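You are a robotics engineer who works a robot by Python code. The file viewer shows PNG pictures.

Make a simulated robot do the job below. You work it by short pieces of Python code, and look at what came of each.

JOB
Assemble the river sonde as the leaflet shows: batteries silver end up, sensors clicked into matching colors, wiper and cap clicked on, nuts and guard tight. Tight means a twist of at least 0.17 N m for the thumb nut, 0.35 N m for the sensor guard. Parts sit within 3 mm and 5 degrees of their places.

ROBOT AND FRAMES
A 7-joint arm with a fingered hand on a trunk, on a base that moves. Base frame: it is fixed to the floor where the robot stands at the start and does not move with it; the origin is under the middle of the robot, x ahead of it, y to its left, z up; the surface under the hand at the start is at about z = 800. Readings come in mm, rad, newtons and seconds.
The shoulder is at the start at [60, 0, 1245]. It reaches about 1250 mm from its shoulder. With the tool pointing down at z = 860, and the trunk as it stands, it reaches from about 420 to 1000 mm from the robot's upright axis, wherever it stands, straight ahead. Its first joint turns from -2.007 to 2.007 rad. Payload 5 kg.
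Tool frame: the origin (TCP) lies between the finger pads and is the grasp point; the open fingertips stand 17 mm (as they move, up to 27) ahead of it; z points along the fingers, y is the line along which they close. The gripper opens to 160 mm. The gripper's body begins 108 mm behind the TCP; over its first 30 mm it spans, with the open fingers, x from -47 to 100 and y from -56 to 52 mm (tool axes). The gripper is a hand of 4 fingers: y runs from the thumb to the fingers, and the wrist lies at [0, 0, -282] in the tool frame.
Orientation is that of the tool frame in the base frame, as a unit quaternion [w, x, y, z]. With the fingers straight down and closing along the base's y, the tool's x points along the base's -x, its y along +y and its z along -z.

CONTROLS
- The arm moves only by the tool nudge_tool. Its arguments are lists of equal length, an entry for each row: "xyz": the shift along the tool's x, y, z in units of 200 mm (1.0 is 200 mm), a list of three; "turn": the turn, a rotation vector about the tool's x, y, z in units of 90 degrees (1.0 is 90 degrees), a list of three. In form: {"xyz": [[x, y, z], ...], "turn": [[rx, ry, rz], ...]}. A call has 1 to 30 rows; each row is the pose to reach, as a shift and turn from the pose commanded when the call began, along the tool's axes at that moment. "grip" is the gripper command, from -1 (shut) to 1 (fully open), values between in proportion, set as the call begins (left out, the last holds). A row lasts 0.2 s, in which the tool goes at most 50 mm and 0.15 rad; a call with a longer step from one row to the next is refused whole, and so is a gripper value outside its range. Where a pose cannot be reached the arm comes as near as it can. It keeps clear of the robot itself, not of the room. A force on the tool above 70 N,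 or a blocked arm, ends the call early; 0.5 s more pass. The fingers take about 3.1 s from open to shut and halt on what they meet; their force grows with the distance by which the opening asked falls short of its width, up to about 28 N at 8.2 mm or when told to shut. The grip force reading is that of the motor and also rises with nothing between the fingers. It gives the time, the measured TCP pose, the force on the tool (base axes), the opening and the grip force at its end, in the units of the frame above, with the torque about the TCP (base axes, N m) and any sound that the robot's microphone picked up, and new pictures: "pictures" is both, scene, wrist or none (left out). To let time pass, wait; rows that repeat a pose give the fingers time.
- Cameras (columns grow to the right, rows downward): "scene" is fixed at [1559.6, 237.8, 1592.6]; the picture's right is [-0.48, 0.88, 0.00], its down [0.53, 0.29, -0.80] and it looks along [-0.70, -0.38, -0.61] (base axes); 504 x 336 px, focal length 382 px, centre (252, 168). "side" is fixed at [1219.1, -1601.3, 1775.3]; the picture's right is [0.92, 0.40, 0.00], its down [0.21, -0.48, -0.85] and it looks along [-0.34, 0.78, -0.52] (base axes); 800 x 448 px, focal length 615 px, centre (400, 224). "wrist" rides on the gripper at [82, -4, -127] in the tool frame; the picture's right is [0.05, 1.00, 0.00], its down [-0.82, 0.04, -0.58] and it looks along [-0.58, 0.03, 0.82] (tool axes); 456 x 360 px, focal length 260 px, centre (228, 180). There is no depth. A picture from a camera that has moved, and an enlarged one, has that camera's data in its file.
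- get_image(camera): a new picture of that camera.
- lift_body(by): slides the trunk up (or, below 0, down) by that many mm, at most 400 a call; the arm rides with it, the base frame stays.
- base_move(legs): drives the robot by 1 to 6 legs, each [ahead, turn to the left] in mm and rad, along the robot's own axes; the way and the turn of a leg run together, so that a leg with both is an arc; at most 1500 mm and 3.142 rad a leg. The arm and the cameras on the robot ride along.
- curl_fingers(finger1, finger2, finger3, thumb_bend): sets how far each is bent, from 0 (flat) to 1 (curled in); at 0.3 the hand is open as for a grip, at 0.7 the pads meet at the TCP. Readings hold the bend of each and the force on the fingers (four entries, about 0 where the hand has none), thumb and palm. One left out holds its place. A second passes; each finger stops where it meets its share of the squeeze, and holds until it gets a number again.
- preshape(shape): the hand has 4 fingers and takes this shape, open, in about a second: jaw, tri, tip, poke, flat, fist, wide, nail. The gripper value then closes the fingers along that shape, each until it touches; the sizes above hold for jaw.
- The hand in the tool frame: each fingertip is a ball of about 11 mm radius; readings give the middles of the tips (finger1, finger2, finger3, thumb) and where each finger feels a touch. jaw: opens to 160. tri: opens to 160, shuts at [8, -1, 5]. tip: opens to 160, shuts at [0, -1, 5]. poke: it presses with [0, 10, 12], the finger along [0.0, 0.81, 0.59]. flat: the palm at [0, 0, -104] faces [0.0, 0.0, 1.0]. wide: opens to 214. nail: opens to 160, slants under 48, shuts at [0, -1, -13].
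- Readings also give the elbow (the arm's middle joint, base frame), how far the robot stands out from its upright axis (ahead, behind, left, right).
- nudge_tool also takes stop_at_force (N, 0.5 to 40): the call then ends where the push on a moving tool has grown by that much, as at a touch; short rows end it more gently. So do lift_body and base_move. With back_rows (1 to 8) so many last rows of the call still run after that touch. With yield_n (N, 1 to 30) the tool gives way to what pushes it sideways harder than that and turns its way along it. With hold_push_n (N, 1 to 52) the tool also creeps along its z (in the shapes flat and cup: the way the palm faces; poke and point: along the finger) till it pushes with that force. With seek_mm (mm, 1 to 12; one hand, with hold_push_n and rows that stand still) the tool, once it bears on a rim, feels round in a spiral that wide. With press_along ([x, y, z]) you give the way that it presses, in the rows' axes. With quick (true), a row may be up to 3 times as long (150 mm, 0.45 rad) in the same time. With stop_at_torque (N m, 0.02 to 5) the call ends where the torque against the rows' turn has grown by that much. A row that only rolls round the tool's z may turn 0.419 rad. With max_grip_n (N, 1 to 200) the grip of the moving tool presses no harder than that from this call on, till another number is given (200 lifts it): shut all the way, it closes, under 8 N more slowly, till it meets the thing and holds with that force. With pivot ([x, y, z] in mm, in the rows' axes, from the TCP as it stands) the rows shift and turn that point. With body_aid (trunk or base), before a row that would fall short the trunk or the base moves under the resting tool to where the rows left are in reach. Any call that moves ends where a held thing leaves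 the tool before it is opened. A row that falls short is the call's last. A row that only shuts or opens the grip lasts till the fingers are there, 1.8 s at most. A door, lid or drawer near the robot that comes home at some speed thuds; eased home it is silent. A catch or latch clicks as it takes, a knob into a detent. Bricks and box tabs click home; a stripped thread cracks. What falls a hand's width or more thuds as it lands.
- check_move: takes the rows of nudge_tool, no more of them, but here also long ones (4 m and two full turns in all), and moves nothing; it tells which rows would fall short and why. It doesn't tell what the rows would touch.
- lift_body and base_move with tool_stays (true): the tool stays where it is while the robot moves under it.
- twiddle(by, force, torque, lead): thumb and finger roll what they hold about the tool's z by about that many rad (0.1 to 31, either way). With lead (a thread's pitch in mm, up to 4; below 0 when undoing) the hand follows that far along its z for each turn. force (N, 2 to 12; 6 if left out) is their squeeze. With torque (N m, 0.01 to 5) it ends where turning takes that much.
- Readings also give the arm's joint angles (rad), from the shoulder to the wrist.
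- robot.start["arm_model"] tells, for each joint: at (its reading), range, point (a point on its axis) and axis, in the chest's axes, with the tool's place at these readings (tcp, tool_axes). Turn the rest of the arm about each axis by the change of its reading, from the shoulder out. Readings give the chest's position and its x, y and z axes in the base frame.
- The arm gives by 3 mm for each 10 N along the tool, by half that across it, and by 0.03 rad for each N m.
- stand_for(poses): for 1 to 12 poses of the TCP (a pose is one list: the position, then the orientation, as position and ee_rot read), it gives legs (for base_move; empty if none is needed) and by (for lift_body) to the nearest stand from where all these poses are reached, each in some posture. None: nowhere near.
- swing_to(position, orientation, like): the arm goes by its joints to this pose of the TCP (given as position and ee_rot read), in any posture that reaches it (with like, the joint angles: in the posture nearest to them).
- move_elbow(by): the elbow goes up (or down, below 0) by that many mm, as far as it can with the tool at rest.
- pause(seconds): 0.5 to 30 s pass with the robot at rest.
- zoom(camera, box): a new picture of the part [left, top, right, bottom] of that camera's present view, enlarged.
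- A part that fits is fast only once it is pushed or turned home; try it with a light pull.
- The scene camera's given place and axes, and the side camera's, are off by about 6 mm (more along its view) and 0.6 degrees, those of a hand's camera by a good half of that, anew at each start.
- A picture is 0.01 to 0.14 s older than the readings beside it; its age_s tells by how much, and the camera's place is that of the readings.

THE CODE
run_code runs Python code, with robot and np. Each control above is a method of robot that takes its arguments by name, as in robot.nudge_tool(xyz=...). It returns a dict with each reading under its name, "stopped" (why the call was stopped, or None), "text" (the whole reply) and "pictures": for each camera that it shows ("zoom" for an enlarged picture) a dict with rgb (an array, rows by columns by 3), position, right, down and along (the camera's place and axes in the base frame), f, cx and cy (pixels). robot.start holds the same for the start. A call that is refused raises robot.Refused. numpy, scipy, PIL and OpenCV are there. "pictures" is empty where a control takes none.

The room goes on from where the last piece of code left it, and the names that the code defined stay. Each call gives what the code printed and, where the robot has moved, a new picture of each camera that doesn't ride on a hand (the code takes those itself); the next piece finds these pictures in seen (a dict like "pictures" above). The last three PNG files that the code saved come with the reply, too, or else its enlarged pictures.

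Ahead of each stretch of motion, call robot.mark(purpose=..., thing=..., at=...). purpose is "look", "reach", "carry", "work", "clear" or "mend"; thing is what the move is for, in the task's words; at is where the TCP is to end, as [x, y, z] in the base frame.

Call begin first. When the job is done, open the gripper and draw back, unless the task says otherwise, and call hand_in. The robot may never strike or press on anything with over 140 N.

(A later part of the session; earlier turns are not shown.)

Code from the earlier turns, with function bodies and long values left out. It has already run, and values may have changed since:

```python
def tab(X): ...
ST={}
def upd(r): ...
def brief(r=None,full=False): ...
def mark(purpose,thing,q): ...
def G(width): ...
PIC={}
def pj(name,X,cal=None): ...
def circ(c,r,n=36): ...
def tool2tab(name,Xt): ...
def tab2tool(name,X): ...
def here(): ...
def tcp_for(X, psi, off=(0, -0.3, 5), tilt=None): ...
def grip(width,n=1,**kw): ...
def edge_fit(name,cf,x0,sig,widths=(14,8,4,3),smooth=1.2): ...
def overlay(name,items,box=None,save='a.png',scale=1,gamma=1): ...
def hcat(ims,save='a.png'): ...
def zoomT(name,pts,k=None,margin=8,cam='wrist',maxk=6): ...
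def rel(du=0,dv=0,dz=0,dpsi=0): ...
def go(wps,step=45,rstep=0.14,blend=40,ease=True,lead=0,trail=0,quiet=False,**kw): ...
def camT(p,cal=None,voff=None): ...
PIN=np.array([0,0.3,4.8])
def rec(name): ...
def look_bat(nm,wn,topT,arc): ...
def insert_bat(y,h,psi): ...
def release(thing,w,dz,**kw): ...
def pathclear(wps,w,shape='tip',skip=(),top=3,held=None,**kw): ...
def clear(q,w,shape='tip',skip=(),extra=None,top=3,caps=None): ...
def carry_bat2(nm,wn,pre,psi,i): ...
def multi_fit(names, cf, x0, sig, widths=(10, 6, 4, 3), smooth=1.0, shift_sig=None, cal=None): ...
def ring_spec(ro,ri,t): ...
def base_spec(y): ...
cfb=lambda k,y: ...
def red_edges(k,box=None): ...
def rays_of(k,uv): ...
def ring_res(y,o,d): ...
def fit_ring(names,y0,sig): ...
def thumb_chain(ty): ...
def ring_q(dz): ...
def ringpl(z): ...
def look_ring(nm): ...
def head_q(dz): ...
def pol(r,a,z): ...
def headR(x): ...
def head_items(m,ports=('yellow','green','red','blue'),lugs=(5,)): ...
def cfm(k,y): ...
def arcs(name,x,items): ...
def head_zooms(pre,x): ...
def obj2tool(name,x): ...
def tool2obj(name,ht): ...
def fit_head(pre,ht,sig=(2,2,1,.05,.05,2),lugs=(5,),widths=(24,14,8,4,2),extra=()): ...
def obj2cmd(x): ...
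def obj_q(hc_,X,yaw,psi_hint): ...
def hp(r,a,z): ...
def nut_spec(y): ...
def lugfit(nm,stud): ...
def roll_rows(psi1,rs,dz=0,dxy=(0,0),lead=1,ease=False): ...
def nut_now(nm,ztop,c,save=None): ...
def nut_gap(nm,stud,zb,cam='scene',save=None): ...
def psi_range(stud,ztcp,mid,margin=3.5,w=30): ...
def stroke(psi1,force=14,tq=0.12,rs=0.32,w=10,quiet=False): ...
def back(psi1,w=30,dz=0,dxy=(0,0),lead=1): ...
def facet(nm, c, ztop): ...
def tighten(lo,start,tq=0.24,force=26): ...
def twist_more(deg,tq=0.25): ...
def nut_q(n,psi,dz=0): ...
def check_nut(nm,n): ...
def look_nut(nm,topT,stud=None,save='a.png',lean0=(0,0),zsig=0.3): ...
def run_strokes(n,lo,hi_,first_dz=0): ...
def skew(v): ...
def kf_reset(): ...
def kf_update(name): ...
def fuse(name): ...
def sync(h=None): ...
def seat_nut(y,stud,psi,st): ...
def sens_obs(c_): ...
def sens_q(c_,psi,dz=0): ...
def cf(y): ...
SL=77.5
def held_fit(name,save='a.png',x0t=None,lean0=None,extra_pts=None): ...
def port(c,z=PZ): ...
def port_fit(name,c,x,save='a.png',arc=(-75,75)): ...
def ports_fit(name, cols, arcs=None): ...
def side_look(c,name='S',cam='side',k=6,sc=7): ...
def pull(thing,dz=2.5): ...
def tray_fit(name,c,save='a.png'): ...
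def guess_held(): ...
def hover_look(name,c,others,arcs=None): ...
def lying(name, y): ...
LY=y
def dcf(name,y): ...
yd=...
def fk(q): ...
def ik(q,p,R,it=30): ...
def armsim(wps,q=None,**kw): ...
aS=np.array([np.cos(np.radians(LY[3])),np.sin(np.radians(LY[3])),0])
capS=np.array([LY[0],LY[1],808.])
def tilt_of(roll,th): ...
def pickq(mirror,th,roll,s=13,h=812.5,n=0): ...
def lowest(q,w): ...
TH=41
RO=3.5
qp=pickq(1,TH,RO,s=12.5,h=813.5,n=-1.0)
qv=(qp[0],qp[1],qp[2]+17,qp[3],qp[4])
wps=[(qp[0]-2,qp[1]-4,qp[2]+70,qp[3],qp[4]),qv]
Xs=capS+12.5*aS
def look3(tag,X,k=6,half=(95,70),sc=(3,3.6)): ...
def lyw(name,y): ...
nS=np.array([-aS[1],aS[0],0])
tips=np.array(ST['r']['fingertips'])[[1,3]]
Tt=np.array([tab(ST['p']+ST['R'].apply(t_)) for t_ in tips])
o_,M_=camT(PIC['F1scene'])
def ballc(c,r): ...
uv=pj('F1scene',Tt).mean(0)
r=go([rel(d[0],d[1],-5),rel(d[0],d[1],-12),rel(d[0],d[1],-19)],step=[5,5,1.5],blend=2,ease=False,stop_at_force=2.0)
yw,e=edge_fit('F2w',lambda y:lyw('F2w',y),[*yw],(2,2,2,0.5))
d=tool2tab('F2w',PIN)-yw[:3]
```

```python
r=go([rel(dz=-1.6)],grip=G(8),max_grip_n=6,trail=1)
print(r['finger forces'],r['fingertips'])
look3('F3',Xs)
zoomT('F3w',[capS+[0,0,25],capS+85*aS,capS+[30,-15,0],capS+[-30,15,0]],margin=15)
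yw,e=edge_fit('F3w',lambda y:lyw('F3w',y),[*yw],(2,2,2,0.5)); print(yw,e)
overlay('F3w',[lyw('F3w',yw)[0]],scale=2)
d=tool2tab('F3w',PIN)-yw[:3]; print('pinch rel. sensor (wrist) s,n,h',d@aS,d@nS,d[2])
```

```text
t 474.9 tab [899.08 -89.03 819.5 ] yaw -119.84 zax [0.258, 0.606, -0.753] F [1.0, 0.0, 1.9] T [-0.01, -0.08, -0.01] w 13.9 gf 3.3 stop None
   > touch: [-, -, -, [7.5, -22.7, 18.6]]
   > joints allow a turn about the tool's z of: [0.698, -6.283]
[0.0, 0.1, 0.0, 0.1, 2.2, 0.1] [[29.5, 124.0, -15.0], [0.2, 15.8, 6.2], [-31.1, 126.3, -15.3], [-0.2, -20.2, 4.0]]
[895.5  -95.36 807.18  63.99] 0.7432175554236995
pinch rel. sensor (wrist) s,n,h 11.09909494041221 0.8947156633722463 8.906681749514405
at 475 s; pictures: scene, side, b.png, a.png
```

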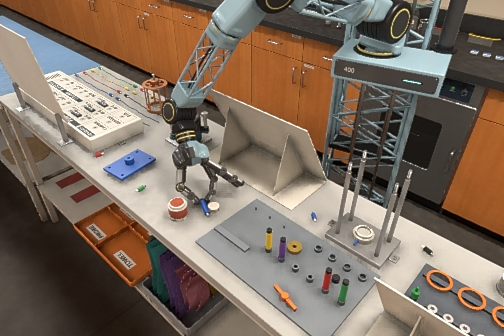

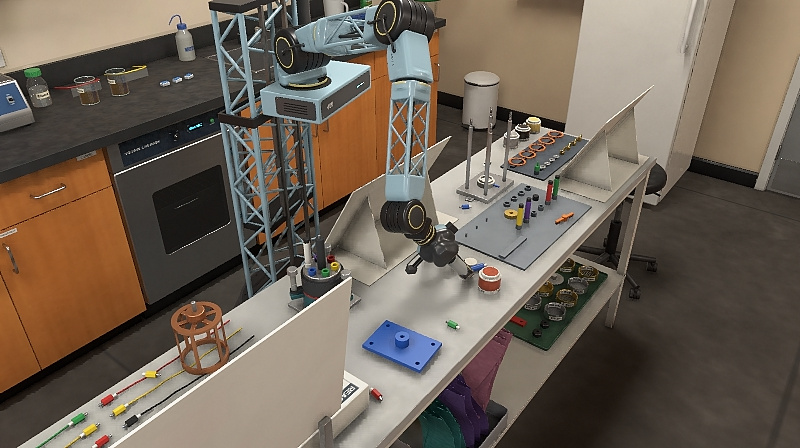

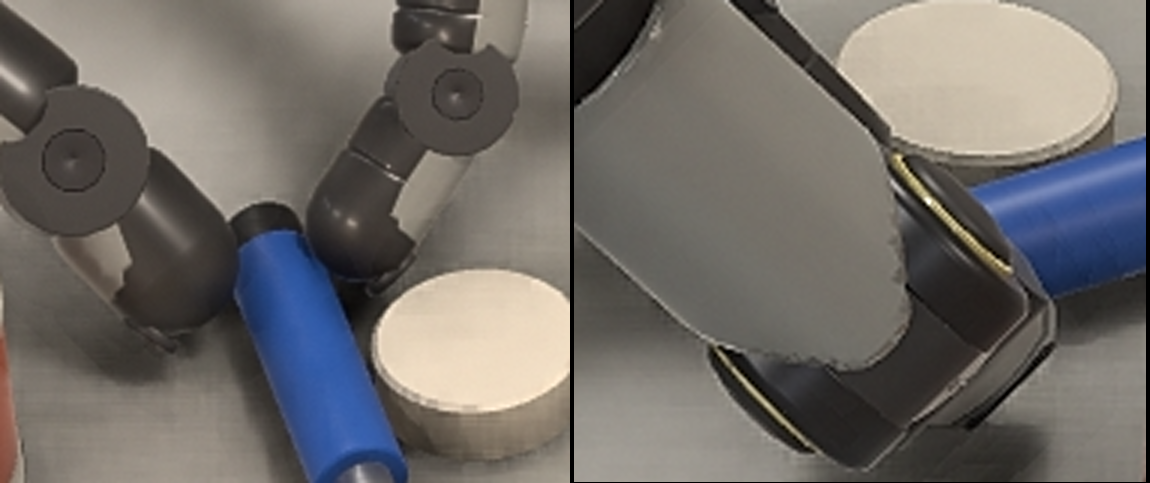

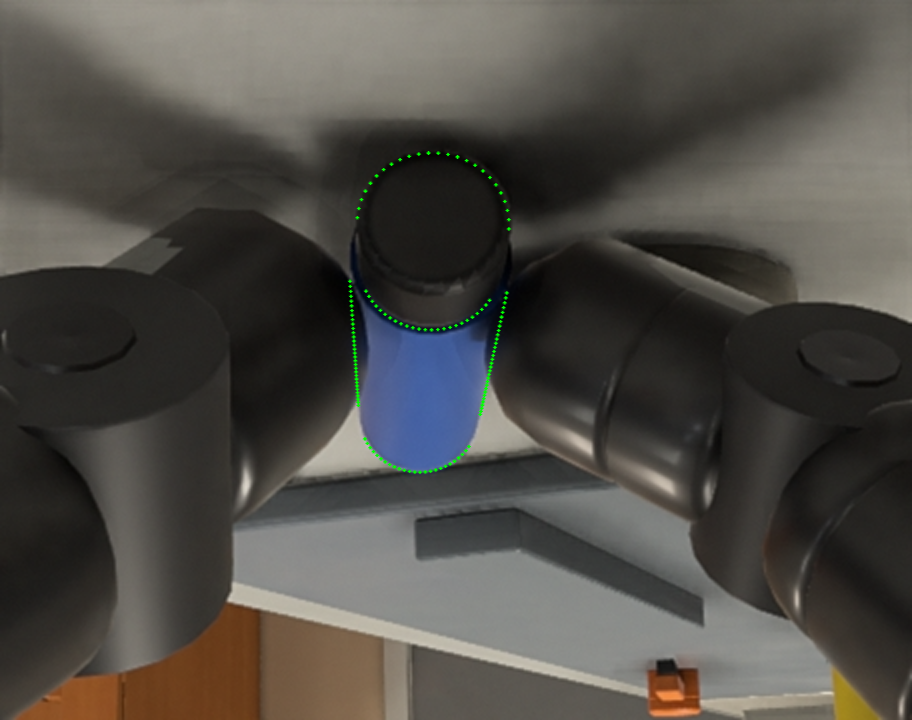

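```python
r=grip(0,max_grip_n=7)
if r['gripper_width']>9:
    r=go([rel(dz=4.5)],step=2.5,ease=False,trail=1); print(r['finger forces'],r['fingertips'])
look3('F4',Xs)
zoomT('F4w',[capS+[0,0,25],capS+85*aS,capS+[30,-15,0],capS+[-30,15,0]],margin=15)
yw5,e=edge_fit('F4w',lambda y:lyw('F4w',y),[*yw[:2],yw[2]+2,yw[3],0],(2,2,3,1,0.04),widths=(18,10,5,3)); print(yw5,e)
overlay('F4w',[lyw('F4w',yw5)[0]],scale=2)
d=tool2tab('F4w',PIN)-yw5[:3]; print('pinch rel. sensor (wrist) s,n,h',d@aS,d@nS,d[2])
```

```text
t 475.7 tab [898.47 -88.68 819.2 ] yaw -120.09 zax [0.256, 0.606, -0.753] F [-0.3, -0.8, 3.2] T [0.08, 0.14, -0.03] w 11.4 gf 4.7 stop None
   > mean force: [0.15, -0.11, 2.32]
   > touch: [[35.7, 109.2, 4.2], [1.7, 5.8, 8.5], -, [4.4, -9.9, 9.6]]
   > joints allow a turn about the tool's z of: [0.698, -6.283]
   tips [0.3, 13.9, 4.8] [-0.6, -16.7, 2.7] [1.4, 2.4, 0.1, 0.1, 3.2, 0.0]
t 477.0 tab [897.72 -86.29 823.1 ] yaw -120.34 zax [0.253, 0.607, -0.753] F [-0.5, 1.1, 1.7] T [0.11, 0.12, 0.0] w 10.1 gf 6.6 stop None
   > touch: [[35.5, 99.1, 9.5], [5.8, 3.8, 9.8], -, [6.1, -7.0, 9.9]]
   > joints allow a turn about the tool's z of: [0.698, -6.283]
[1.3, 0.7, 0.0, 0.0, 0.7, 0.0] [[29.8, 99.6, 1.3], [0.2, 9.6, 4.4], [-30.0, 96.1, 3.8], [-0.2, -15.0, 2.9]]
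[894.9  -94.   811.4   63.92  -0.05] 0.49681768046840447
pinch rel. sensor (wrist) s,n,h 10.79999106838862 0.8727388014729542 9.06357171027696
at 477 s; pictures: scene, side, b.png, a.png
```

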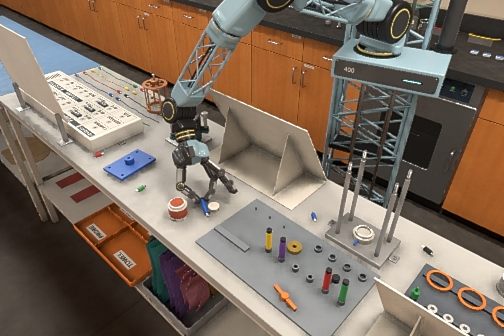

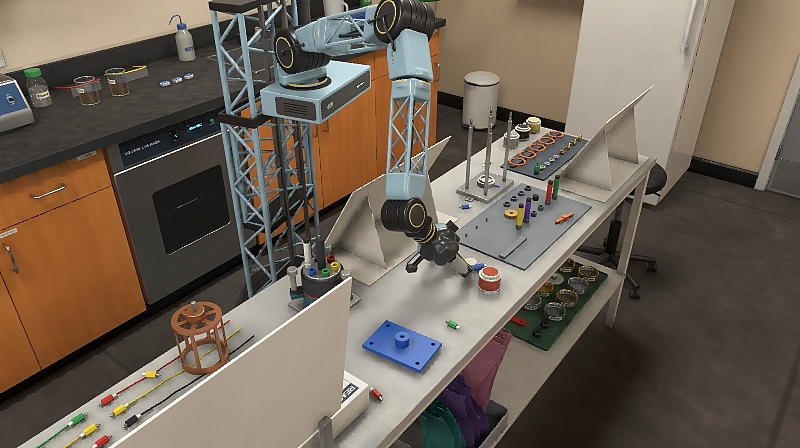

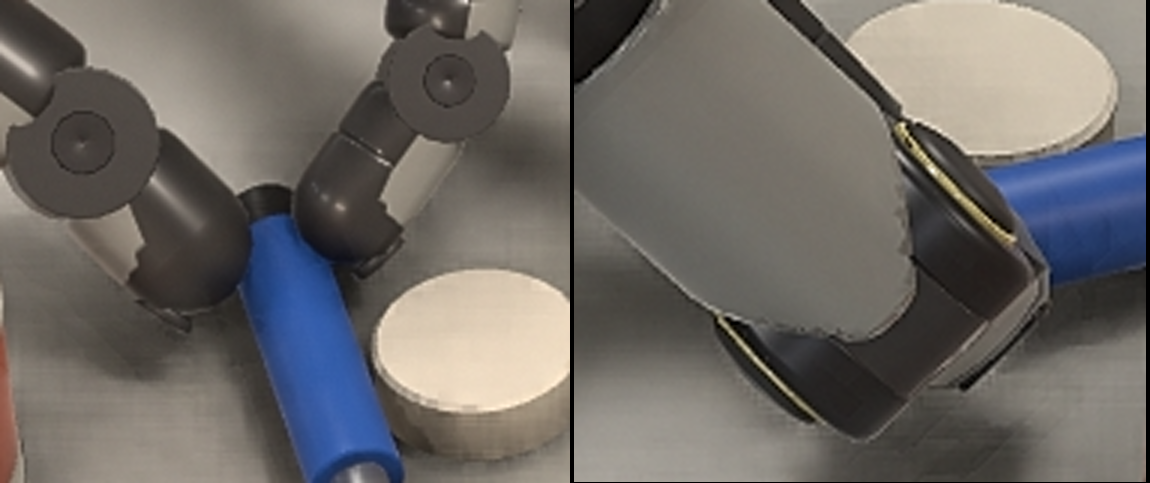

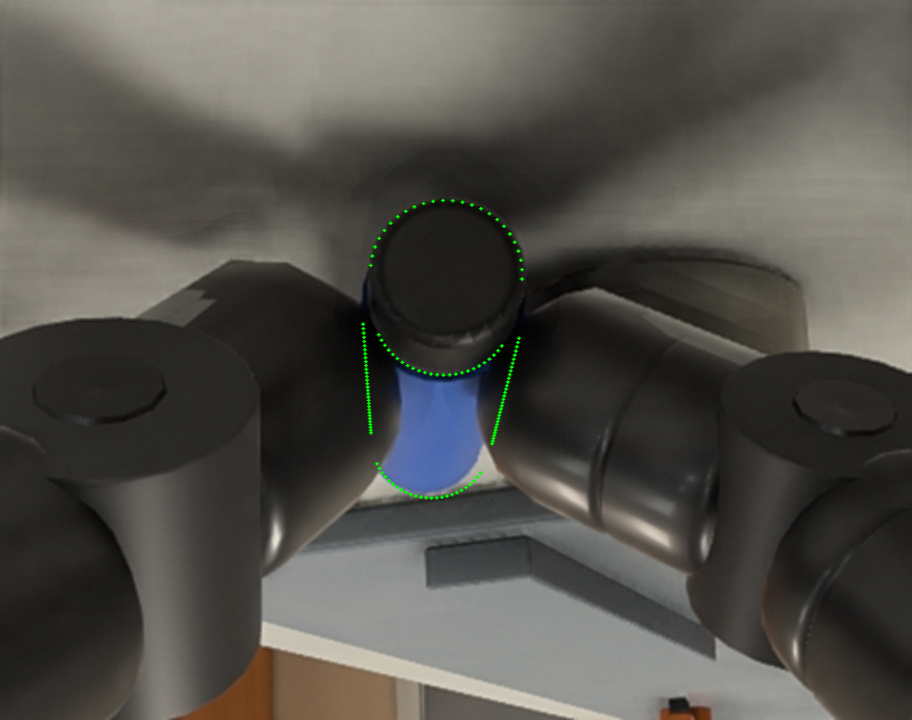

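```python
d=-36*aS
mark('mend','blue sensor',rel(d[0],d[1],-3.5))
r=go([rel(d[0]*0.85,d[1]*0.85,0),rel(d[0],d[1],-3.5)],step=[7,3],blend=3)
print(r['finger forces'],r['fingertips'])
look3('F5',Xs+d)
```

```text
t 479.1 tab [ 881.82 -121.61  823.3 ] yaw -120.04 zax [0.259, 0.61, -0.749] F [0.4, 0.8, 8.1] T [0.03, -0.04, -0.03] w 6.3 gf 5.3 stop None
   > touch: [-, [5.9, 3.8, 10.6], -, [5.6, -6.4, 8.9]]
   > joints allow a turn about the tool's z of: [0.873, -6.283]
[0.1, 6.1, 0.1, 0.1, 5.9, 0.0] [[29.8, 104.9, -1.1], [0.6, 8.2, 4.5], [-29.7, 105.9, -1.6], [-0.1, -12.4, 2.9]]
at 479 s; pictures: scene, side, b.png
```

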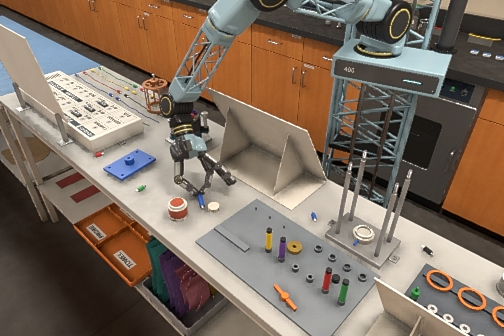

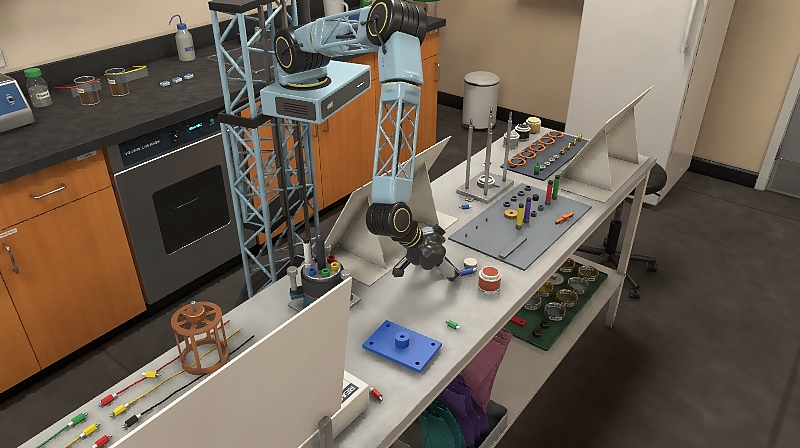

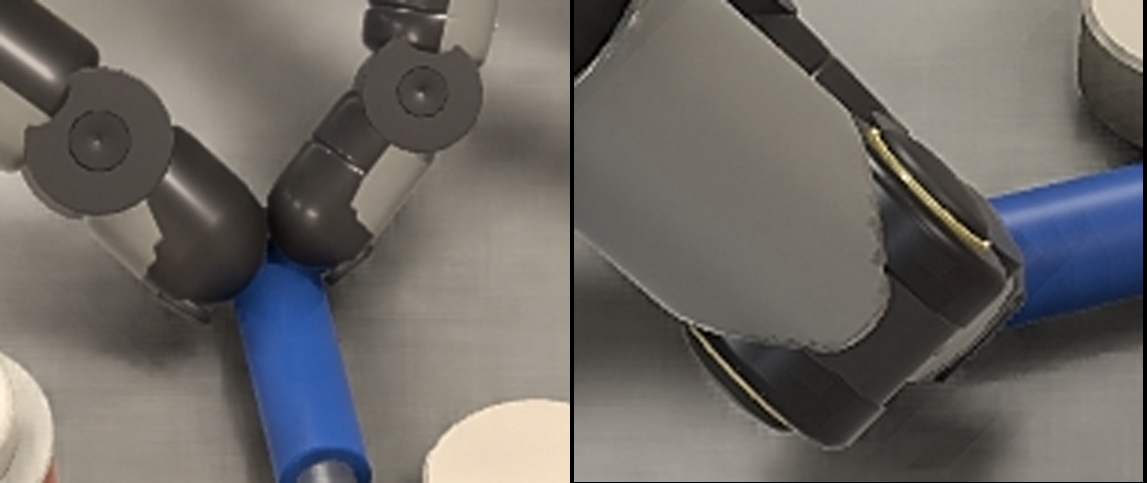

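```python
c=here(); Xn=capS-33*aS+15*aS
q1=(c[0],c[1],c[2]+12,c[3],ST['tilt']); q2=(Xn[0],Xn[1],868,c[3],np.zeros(3))
mark('mend','blue sensor',q2)
go([q1,q2],step=[8,30],blend=6,grip=G(40))
r=upd(robot.preshape(shape='nail')); brief(r); print(r['fingertips'])
Xg=capS-33*aS+38*aS
zoomT('G1s',[Xg],cam='scene',k=6); zoomT('G1d',[Xg],cam='side',k=6)
y,sh,err=multi_fit(['G1s','G1d'],lying,[*(capS-33*aS)[:2],807.6,63],(4,4,0.5,4),widths=(12,8,5,3,2,1.5),smooth=0.7,shift_sig={'G1s':0.5,'G1d':0.5})
print(y,sh,err); LY=y
ims=[]
for n_ in ('G1s','G1d'):
    uv=pj(n_,lying(n_,y)[0]); ims.append(overlay(n_,[lying(n_,y)[0]],np.r_[uv.min(0)-30,uv.max(0)+30],save=None,scale=3.2))
hcat(ims)
```

```text
t 481.9 tab [ 885.  -110.3  866. ] yaw -118.23 zax [-0.003, -0.002, -1.0] F [0.9, -0.2, 0.2] T [0.02, -0.01, 0.0] w 39.0 gf 0.0 stop None
   > joints allow a turn about the tool's z of: [0.349, -6.283]
t 482.8 tab [ 884.93 -110.43  866.1 ] yaw -118.23 zax [-0.002, -0.001, -1.0] F [0.2, -0.3, -0.8] T [-0.03, -0.02, 0.0] w 159.9 gf 0.1 stop None
[[29.7, 124.6, -15.0], [0.3, 89.0, 7.1], [-29.8, 124.9, -14.6], [0.1, -89.0, 5.9]]
[ 879.31 -126.12  807.81   58.75] [[ 0.34 -0.63]
 [ 0.41  0.38]] {'G1s': 0.4, 'G1d': 0.54}
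at 483 s; pictures: scene, side, a.png
```

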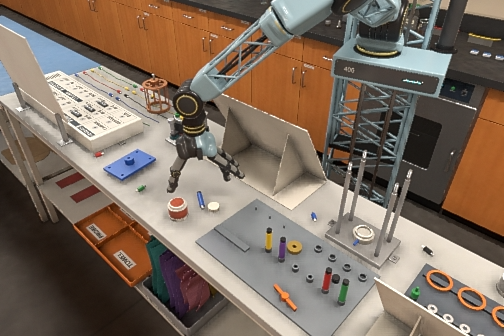

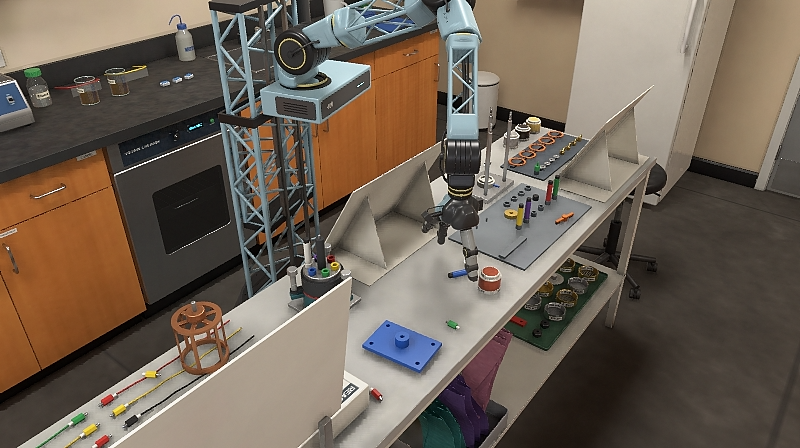

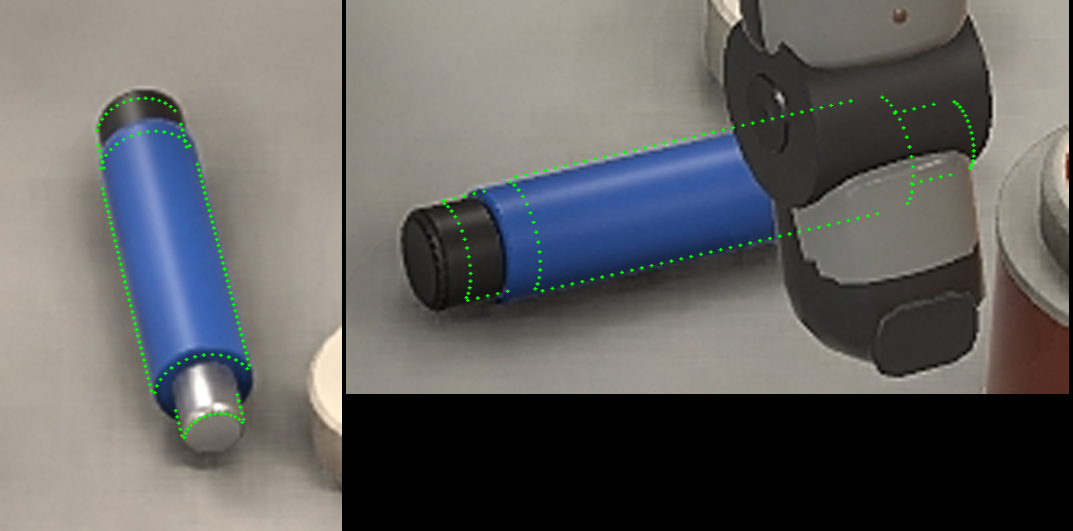

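```python
aS=np.array([np.cos(np.radians(LY[3])),np.sin(np.radians(LY[3])),0])
y,sh,err=multi_fit(['G1s','G1d'],lying,[*(np.array(LY[:3])-4*aS),LY[3]],(2,2,0.5,2),widths=(4,3,2,1.5),smooth=0.7,shift_sig={'G1s':0.5,'G1d':0.5})
print(y,sh,err); LY=y
aS=np.array([np.cos(np.radians(LY[3])),np.sin(np.radians(LY[3])),0]); nS=np.array([-aS[1],aS[0],0]); capS=np.array([LY[0],LY[1],808.])
Xn=capS+18*aS; psi=LY[3]-180
qv=(*tcp_for([Xn[0],Xn[1],838],psi,(0,-0.5,0)),psi); print(qv,clear((qv[0],qv[1],812,psi),50,top=3))
mark('mend','blue sensor',(qv[0],qv[1],812))
r=go([(qv[0],qv[1],864,psi),qv],step=[0.45,5],blend=1,ease=False,grip=G(27))
print(r['fingertips'],r['bend'])
look3('G2',Xn+[0,0,15])
zoomT('G2w',[capS+[0,0,45],capS+85*aS,capS+[30,-15,0],capS+[-30,15,0]],margin=15)
overlay('G2w',[lyw('G2w',[*capS,LY[3]])[0]],scale=2)
```

```text
[ 876.71 -129.23  806.87   58.5 ] [[ 0.14  0.33]
 [-0.16  0.23]] {'G1s': 0.28, 'G1d': 0.29}
(np.float64(885.6856579981428), np.float64(-113.61584970947396), np.float64(838.0), np.float64(-121.49650400318036)) [(18.1, 'clay', 't2'), (28.4, 'disc', 'o'), (35.1, 'tray', 'o')]
t 486.4 tab [ 885.67 -113.95  837.9 ] yaw -121.46 zax [0.004, -0.005, -1.0] F [-0.9, 0.7, -0.6] T [-0.01, -0.02, 0.01] w 28.3 gf 0.0 stop None
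   > joints allow a turn about the tool's z of: [0.349, -6.283]
[[29.7, 124.6, -15.0], [0.6, 24.1, -11.4], [-29.8, 124.9, -14.6], [-0.1, -26.4, -13.8]] [0.02, 0.68, 0.01, 0.54]
at 486 s; pictures: scene, side, b.png, a.png
```

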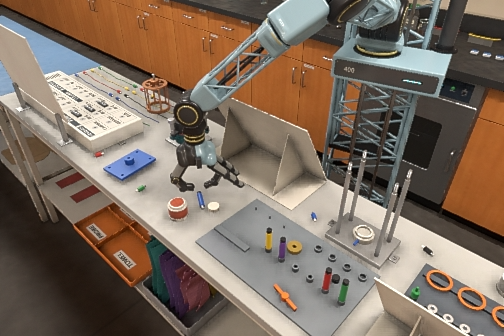

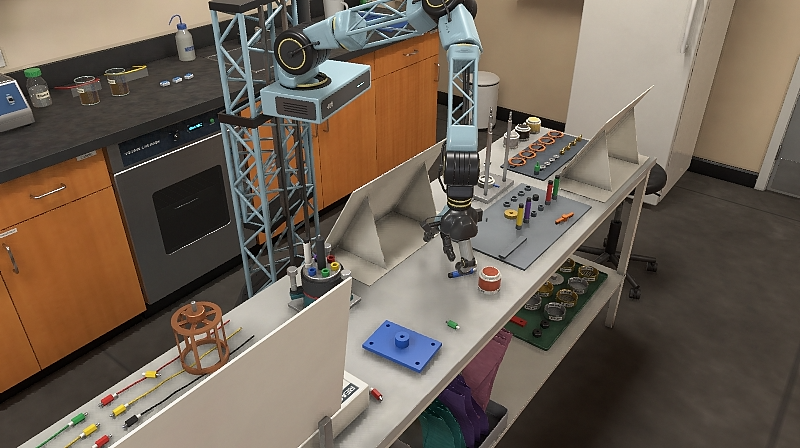

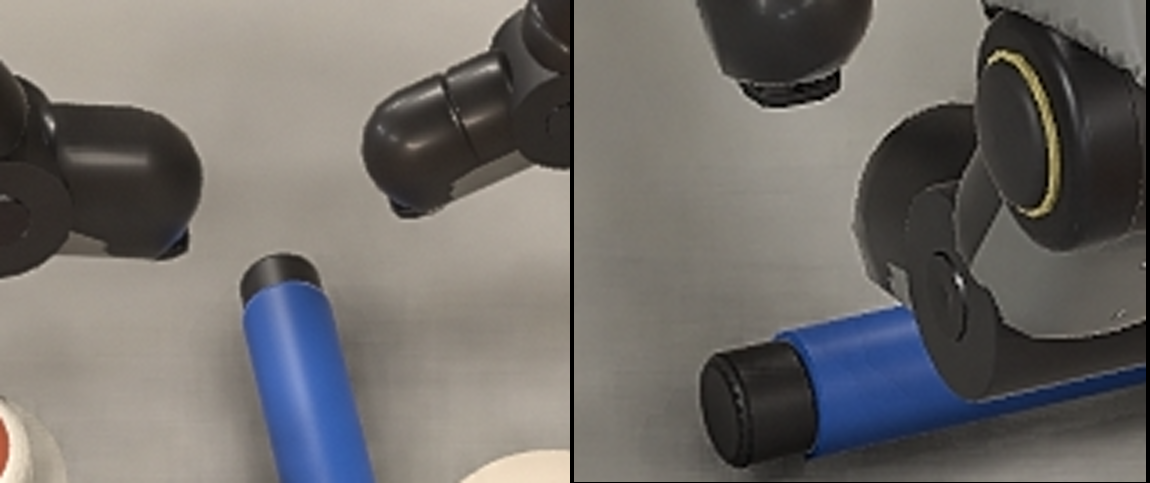

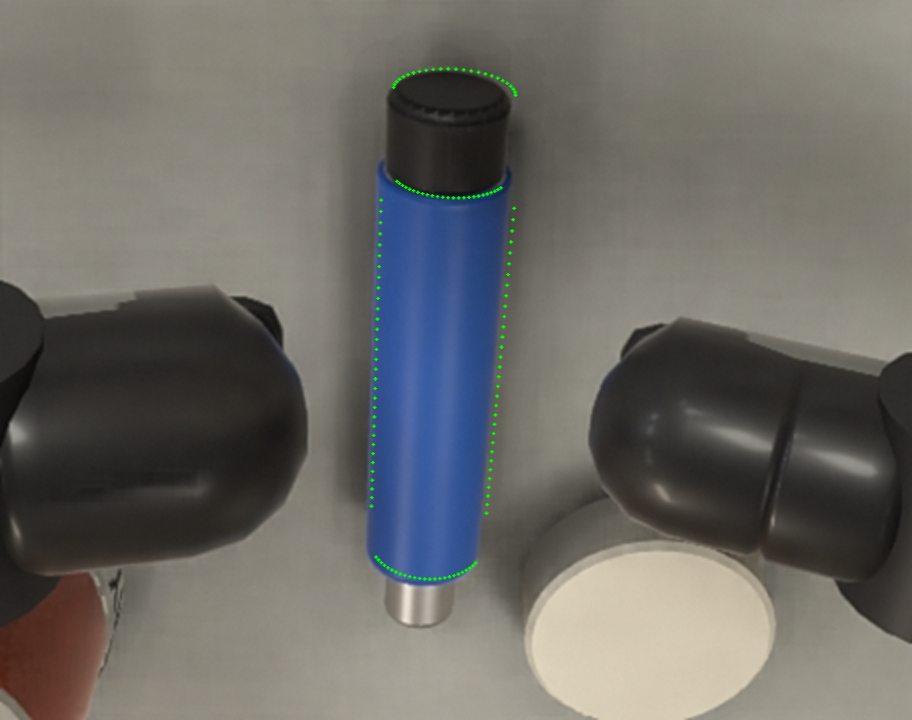

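```python
d=-0.4*nS
r=go([rel(d[0],d[1],-28),rel(d[0],d[1],-40)],step=[5,2.5],blend=2,ease=False,stop_at_force=3.0)
print(r['finger forces'],r['fingertips'])
if r['stopped'] and tab(ST['p'])[2]<806:
    r=upd(robot.nudge_tool(xyz=[[0,0,0]]*5,turn=[[0,0,0]]*5,grip=-1,max_grip_n=5,hold_push_n=3)); sync(ST['psi']); brief(r)
    print(r['finger forces'],r['fingertips'])
look3('G3',Xn)
zoomT('G3w',[capS+[0,0,15],capS+85*aS,capS+[30,-15,0],capS+[-30,15,0]],margin=15)
overlay('G3w',[lyw('G3w',[*capS,LY[3]])[0]],scale=2)
```

```text
t 489.3 tab [ 885.6  -112.52  797.8 ] yaw -121.46 zax [0.005, -0.004, -1.0] F [-0.5, 0.5, 1.4] T [0.0, 0.0, -0.02] w 28.4 gf 0.1 stop stopped in row 11: the force on the tool changed by as much as was asked; the commanded pose now lies on the row's line, as far along as the tool got
   > touch: [-, [-0.5, 17.9, -0.9], -, -]
   > joints allow a turn about the tool's z of: [0.349, -6.283]
   > stopped in row 11: the force on the tool changed by as much as was asked; the commanded pose now lies on the row's line, as far along as the tool got
[0.0, 1.6, 0.1, 0.0, 0.0, 0.0] [[29.7, 124.6, -15.0], [0.3, 24.0, -11.5], [-29.8, 124.9, -14.6], [-0.1, -26.4, -13.8]]
t 491.3 tab [ 884.88 -112.92  798.1 ] yaw -121.57 zax [-0.012, 0.006, -1.0] F [-2.9, 3.2, 5.5] T [0.49, 0.48, -0.04] w 10.4 gf 4.9 stop None
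   > mean force: [-1.56, 1.61, 3.99]
   > touch: [[30.0, 115.9, 1.2], [-0.1, 5.9, -12.1], [-29.8, 115.2, 0.7], [0.5, -10.0, -11.4]]
   > joints allow a turn about the tool's z of: [0.349, -6.283]
[3.2, 3.9, 3.0, 0.1, 3.8, 0.1] [[30.1, 116.2, -8.0], [0.5, 14.1, -11.9], [-30.8, 115.9, -8.4], [0.3, -20.6, -14.7]]
at 491 s; pictures: scene, side, b.png, a.png
```

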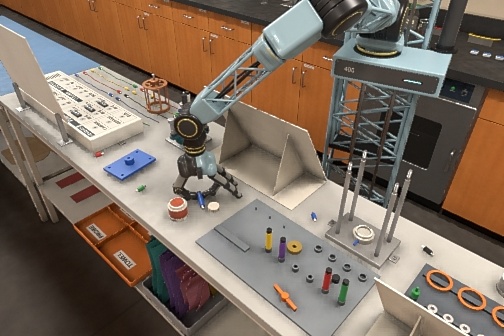

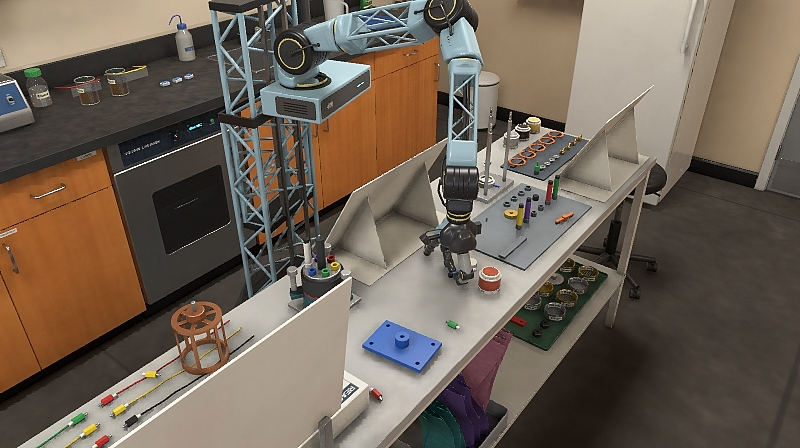

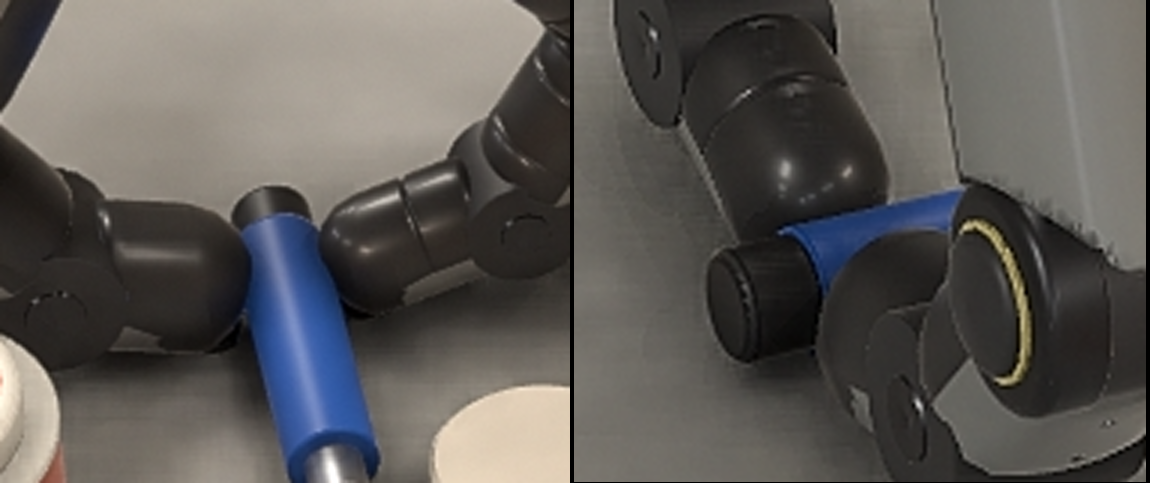

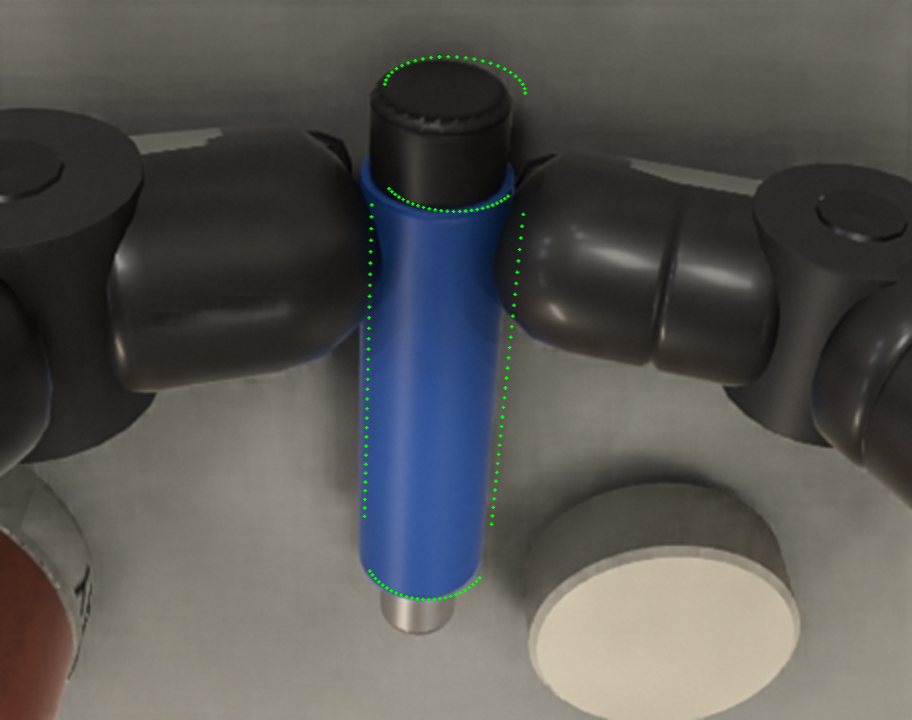

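```python
mark('mend','blue sensor',rel(dz=22))
r=go([rel(dz=22)],step=8,trail=1); print(r['finger forces'],r['fingertips'])
look3('G4',Xn+[0,0,12]+15*aS,half=(95,85))
zoomT('G4w',[capS+[0,0,35],capS+85*aS,capS+[30,-15,20],capS+[-30,15,20]],margin=15)
overlay('G4w',[],scale=2)
```

```text
t 492.7 tab [ 884.57 -112.18  819.5 ] yaw -121.46 zax [0.004, -0.005, -1.0] F [-0.6, -0.2, -0.2] T [-0.05, 0.03, 0.03] w 10.3 gf 4.9 stop None
   > touch: [-, [-0.2, 4.4, -11.5], -, [0.1, -9.7, -11.7]]
   > joints allow a turn about the tool's z of: [0.349, -6.283]
[0.1, 4.0, 0.0, 0.0, 3.7, 0.0] [[29.5, 100.1, 2.1], [0.5, 14.1, -11.9], [-29.9, 101.6, 1.0], [0.3, -20.6, -14.7]]
at 493 s; pictures: scene, side, b.png, a.png
```

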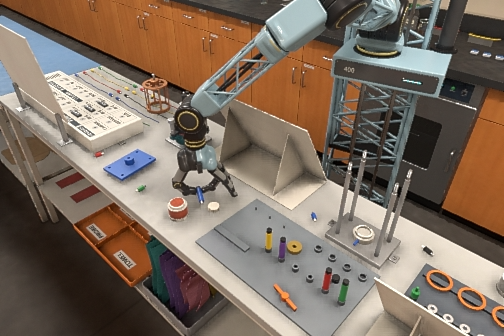

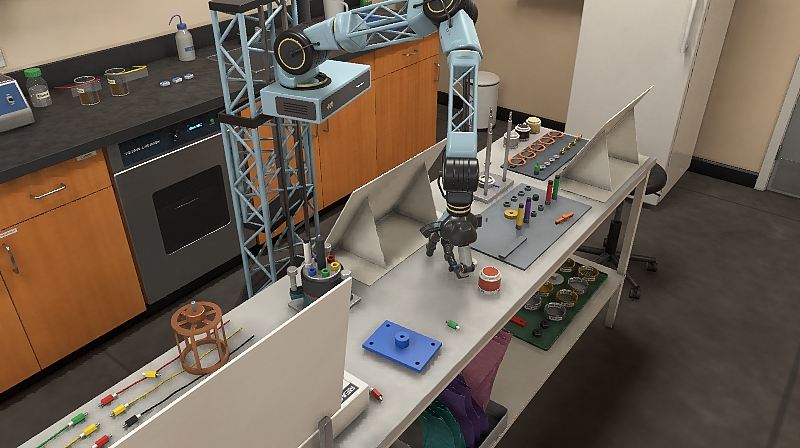

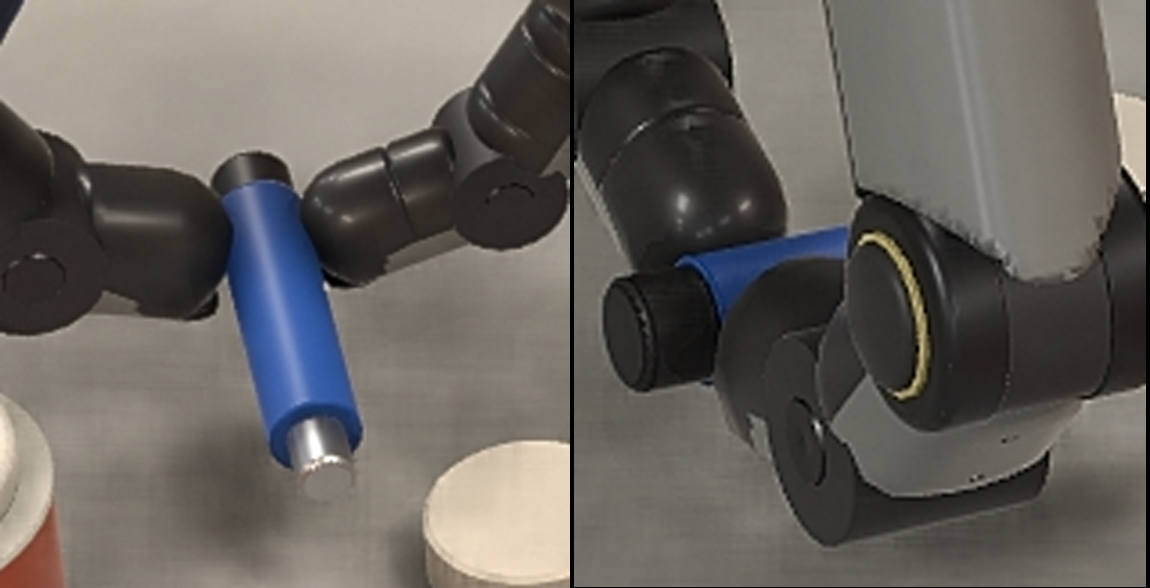

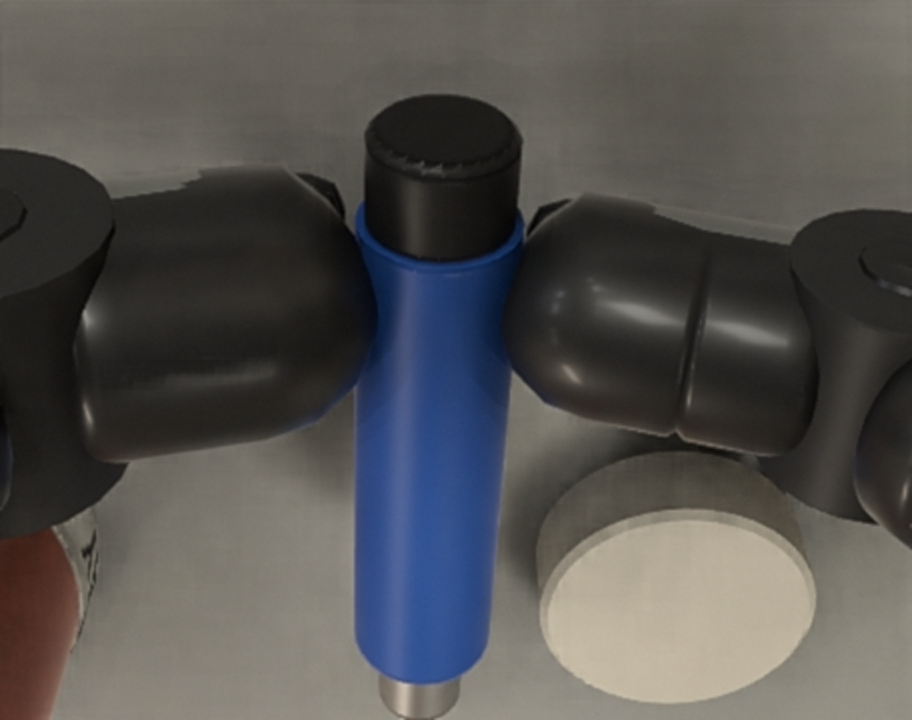

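```python
def gen_cf(name,y,arcs=True):
    # y: cap end xyz, heading, dip (deg)
    o,M=camT(PIC[name]); h,dp_=np.radians(y[3]),np.radians(y[4]); a=np.array([np.cos(h)*np.cos(dp_),np.sin(h)*np.cos(dp_),-np.sin(dp_)]); top=np.array(y[:3])
    d=o-top; dp=d-(d@a)*a; dist=np.linalg.norm(dp); e1=dp/dist; e2=np.cross(a,e1); P=[];T=[]
    for s0,s1,r in [(1,8,7),(32,63,8)]:
        b=np.arccos(r/dist); ss=np.arange(s0,s1,1.5)
        for sg in (1,-1): P.append(top+np.outer(ss,a)+r*(np.cos(b)*e1+sg*np.sin(b)*e2)); T.append(np.tile(a,(len(ss),1)))
    for s,r,a0,a1 in ([(0,7,100,260)] if d@a<0 else [(0,7,-70,70)])+[(10,7 if d@a<0 else 8,-50,50),(66.6,8,-60,60)]:
        an=np.radians(np.linspace(a0,a1,20)); P.append(top+s*a+r*(np.outer(np.cos(an),e1)+np.outer(np.sin(an),e2))); T.append(np.outer(-np.sin(an),e1)+np.outer(np.cos(an),e2))
    return np.vstack(P),np.vstack(T)
def axis_of(y):
    h,dp_=np.radians(y[3]),np.radians(y[4]); return np.array([np.cos(h)*np.cos(dp_),np.sin(h)*np.cos(dp_),-np.sin(dp_)])
best=None
for dip in (2,8,14):
    y0=[*(tool2tab('G4w',[0,-2.5,-9.5])-18*axis_of([0,0,0,LY[3],dip])),LY[3],dip]
    y,sh,err=multi_fit(['G4w','G4scene'],gen_cf,y0,(2,2,2,2,5),widths=(12,8,5,3,2),smooth=0.9,shift_sig={'G4w':0.1,'G4scene':2})
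    print(y,sh.tolist(),err)
    if best is None or sum(err.values())<best[0]: best=(sum(err.values()),y)
y=best[1]; a=axis_of(y)
print('tool cap',tab2tool('G4w',y[:3]),'tool s18',tab2tool('G4w',y[:3]+18*a),'plug end',y[:3]+SL*a)
ims=[]
for n_ in ('G4w','G4scene'):
    uv=pj(n_,gen_cf(n_,y)[0]); ims.append(overlay(n_,[gen_cf(n_,y)[0]],np.r_[uv.min(0)-40,uv.max(0)+40],save=None,scale=2.2 if n_=='G4w' else 4))
hcat(ims)
```

```text
[ 878.08 -128.45  827.94   59.17    0.97] [[0.00045256825346850674, 0.0010618251161808954], [-0.5586686998624352, -0.8889810495531616]] {'G4w': 0.44, 'G4scene': 0.28}
[ 877.99 -128.61  828.29   59.17    1.16] [[0.00046042426762732137, 0.0007479674382051882], [-0.4215746499957747, -0.1732006267770746]] {'G4w': 0.44, 'G4scene': 0.27}
[ 877.78 -128.97  828.88   59.1     2.43] [[-0.00018004149469366709, 7.964255007292073e-05], [-0.08199140845278925, 0.7383509155728046]] {'G4w': 0.63, 'G4scene': 0.28}
tool cap [17.03 -2.79 -8.6 ] tool s18 [-0.97 -2.63 -8.29] plug end [917.7  -62.08 826.72]
at 493 s; pictures: a.png
```

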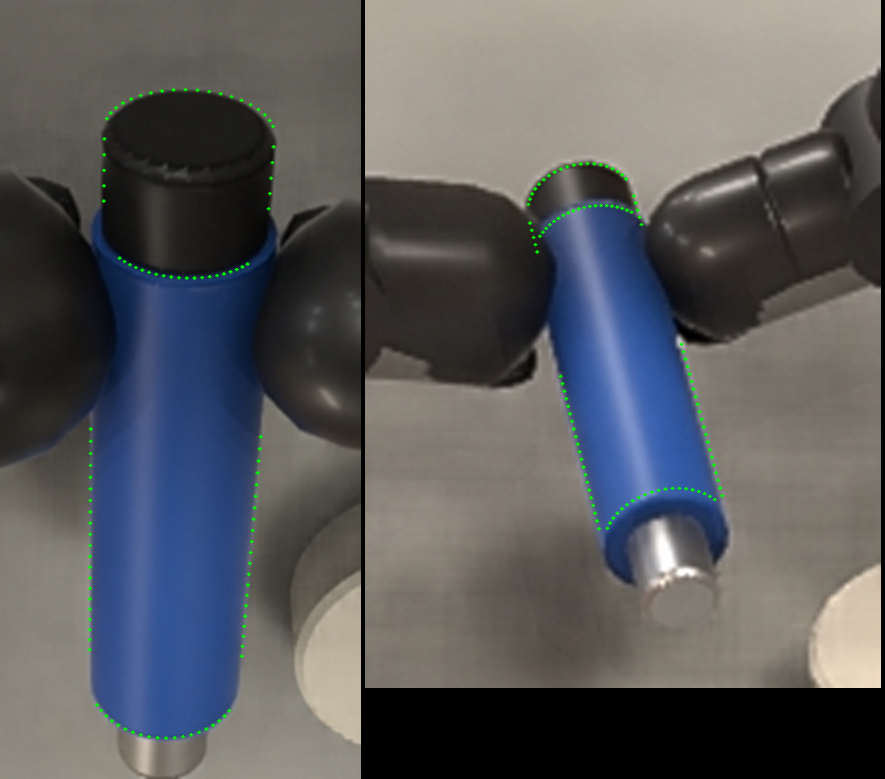

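```python
hs_top=tab2tool('G4w',y[:3]); hs_ax=(tab2tool('G4w',y[:3]+50*a)-hs_top)/50
psi=-93.7
qt=(*tcp_for([885,10.5,815.3+8],psi,hs_top+17*hs_ax),psi); print(qt)
c=here()
mark('mend','blue sensor',(qt[0],qt[1],qt[2]-8))
go([(c[0]-3,c[1],848,c[3]+3),(882,-10,848,psi),qt],step=[12,20,10],blend=[14,14])
print(ST['r']['finger forces'])
zoomT('G5w',[(885,-15,835),(885,80,807),(850,23,807),(920,23,807)],margin=15)
y0=[*tool2tab('G5w',hs_top),87,1]
y,e=edge_fit('G5w',lambda y:gen_cf('G5w',y),y0,(1,1,0.7,2,1.5),widths=(8,5,3)); a=axis_of(y)
print(y,e,'tool cap',tab2tool('G5w',y[:3]),'s17',y[:3]+17*a,'plug end',y[:3]+SL*a)
edge=np.array([[u_,23,807.3] for u_ in np.arange(830,940,2)])
overlay('G5w',[gen_cf('G5w',y)[0],edge],scale=2)
```

```text
(np.float64(882.3641846790924), np.float64(10.70269956205476), np.float64(814.995932977985), -93.7)
t 495.7 tab [883.33   9.14 816.9 ] yaw -93.23 zax [-0.001, -0.002, -1.0] F [0.7, -2.1, 4.5] T [0.27, 0.49, 0.12] w 10.3 gf 5.2 stop None
   > touch: [-, [0.5, 5.3, -10.9], [-30.4, 102.1, 8.6], [0.6, -10.0, -11.0]]
   > joints allow a turn about the tool's z of: [0.698, -6.283]
[0.0, 4.0, 5.2, 0.0, 3.7, 0.0]
[884.91  -7.9  824.91  87.21   1.  ] 0.28711515173711366 tool cap [16.49 -2.83 -7.81] s17 [885.74   9.07 824.62] plug end [888.68  69.49 823.57]
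at 496 s; pictures: scene, side, a.png
```

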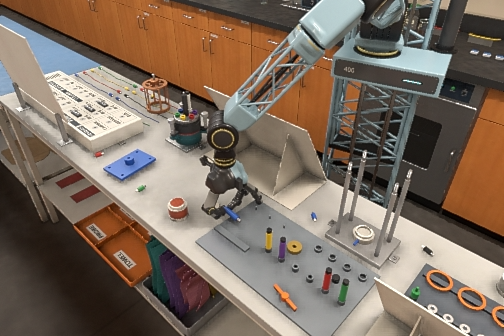

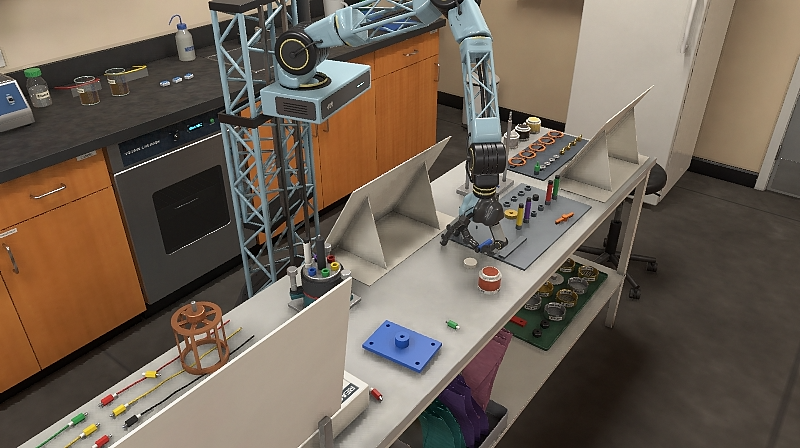

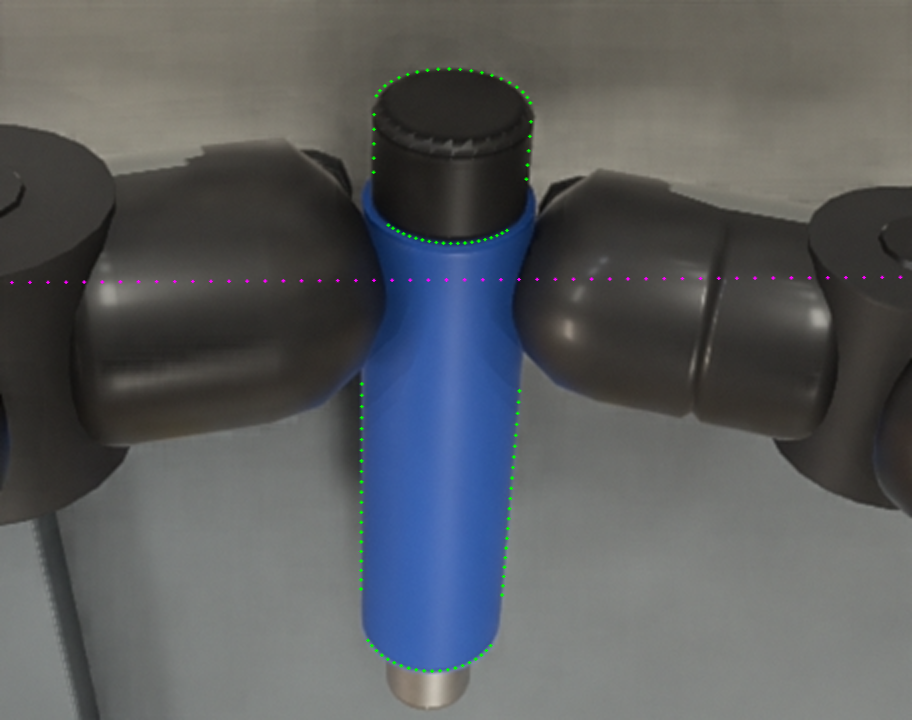

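```python
hs_top=tab2tool('G5w',y[:3]); hs_ax=(tab2tool('G5w',y[:3]+50*a)-hs_top)/50
t=tilt_of(-6.5,0)
qt=(*tcp_for([885.3,10.7,815.9],psi,hs_top+17*hs_ax,t),psi,t); print(qt)
go([qt],step=3.5,rstep=0.05,trail=1)
print(ST['r']['finger forces'])
zoomT('G6w',[(885,-15,825),(885,80,807),(850,23,807),(920,23,807)],margin=15)
y0=[*tool2tab('G6w',hs_top),87,1]
y,e=edge_fit('G6w',lambda y:gen_cf('G6w',y),y0,(1,1,0.7,2,1.5),widths=(8,5,3)); a=axis_of(y)
print(y,e,'tool cap',tab2tool('G6w',y[:3]),'s17',y[:3]+17*a,'plug end',y[:3]+SL*a)
overlay('G6w',[gen_cf('G6w',y)[0],edge],scale=2)
look3('G6',np.array([886,25,815.]),half=(95,85))
```

```text
(np.float64(881.7712466357889), np.float64(10.420227042213916), np.float64(808.7101735445837), -93.7, array([-6.5,  0. ,  0. ]))
t 497.2 tab [881.92   9.38 807.7 ] yaw -93.67 zax [-0.101, 0.006, -0.995] F [-0.4, 0.8, 0.4] T [0.0, 0.05, 0.03] w 10.3 gf 5.0 stop None
   > touch: [-, [0.6, 5.6, -10.4], [-29.9, 100.1, 11.8], [0.3, -9.9, -11.1]]
   > joints allow a turn about the tool's z of: [0.524, -6.283]
[0.0, 4.0, 0.4, 0.1, 3.6, 0.1]
[884.59  -6.63 814.95  86.77   0.5 ] 0.2555349310402348 tool cap [16.34 -2.79 -7.45] s17 [885.55  10.35 814.8 ] plug end [888.96  70.75 814.28]
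at 497 s; pictures: scene, side, a.png, b.png
```

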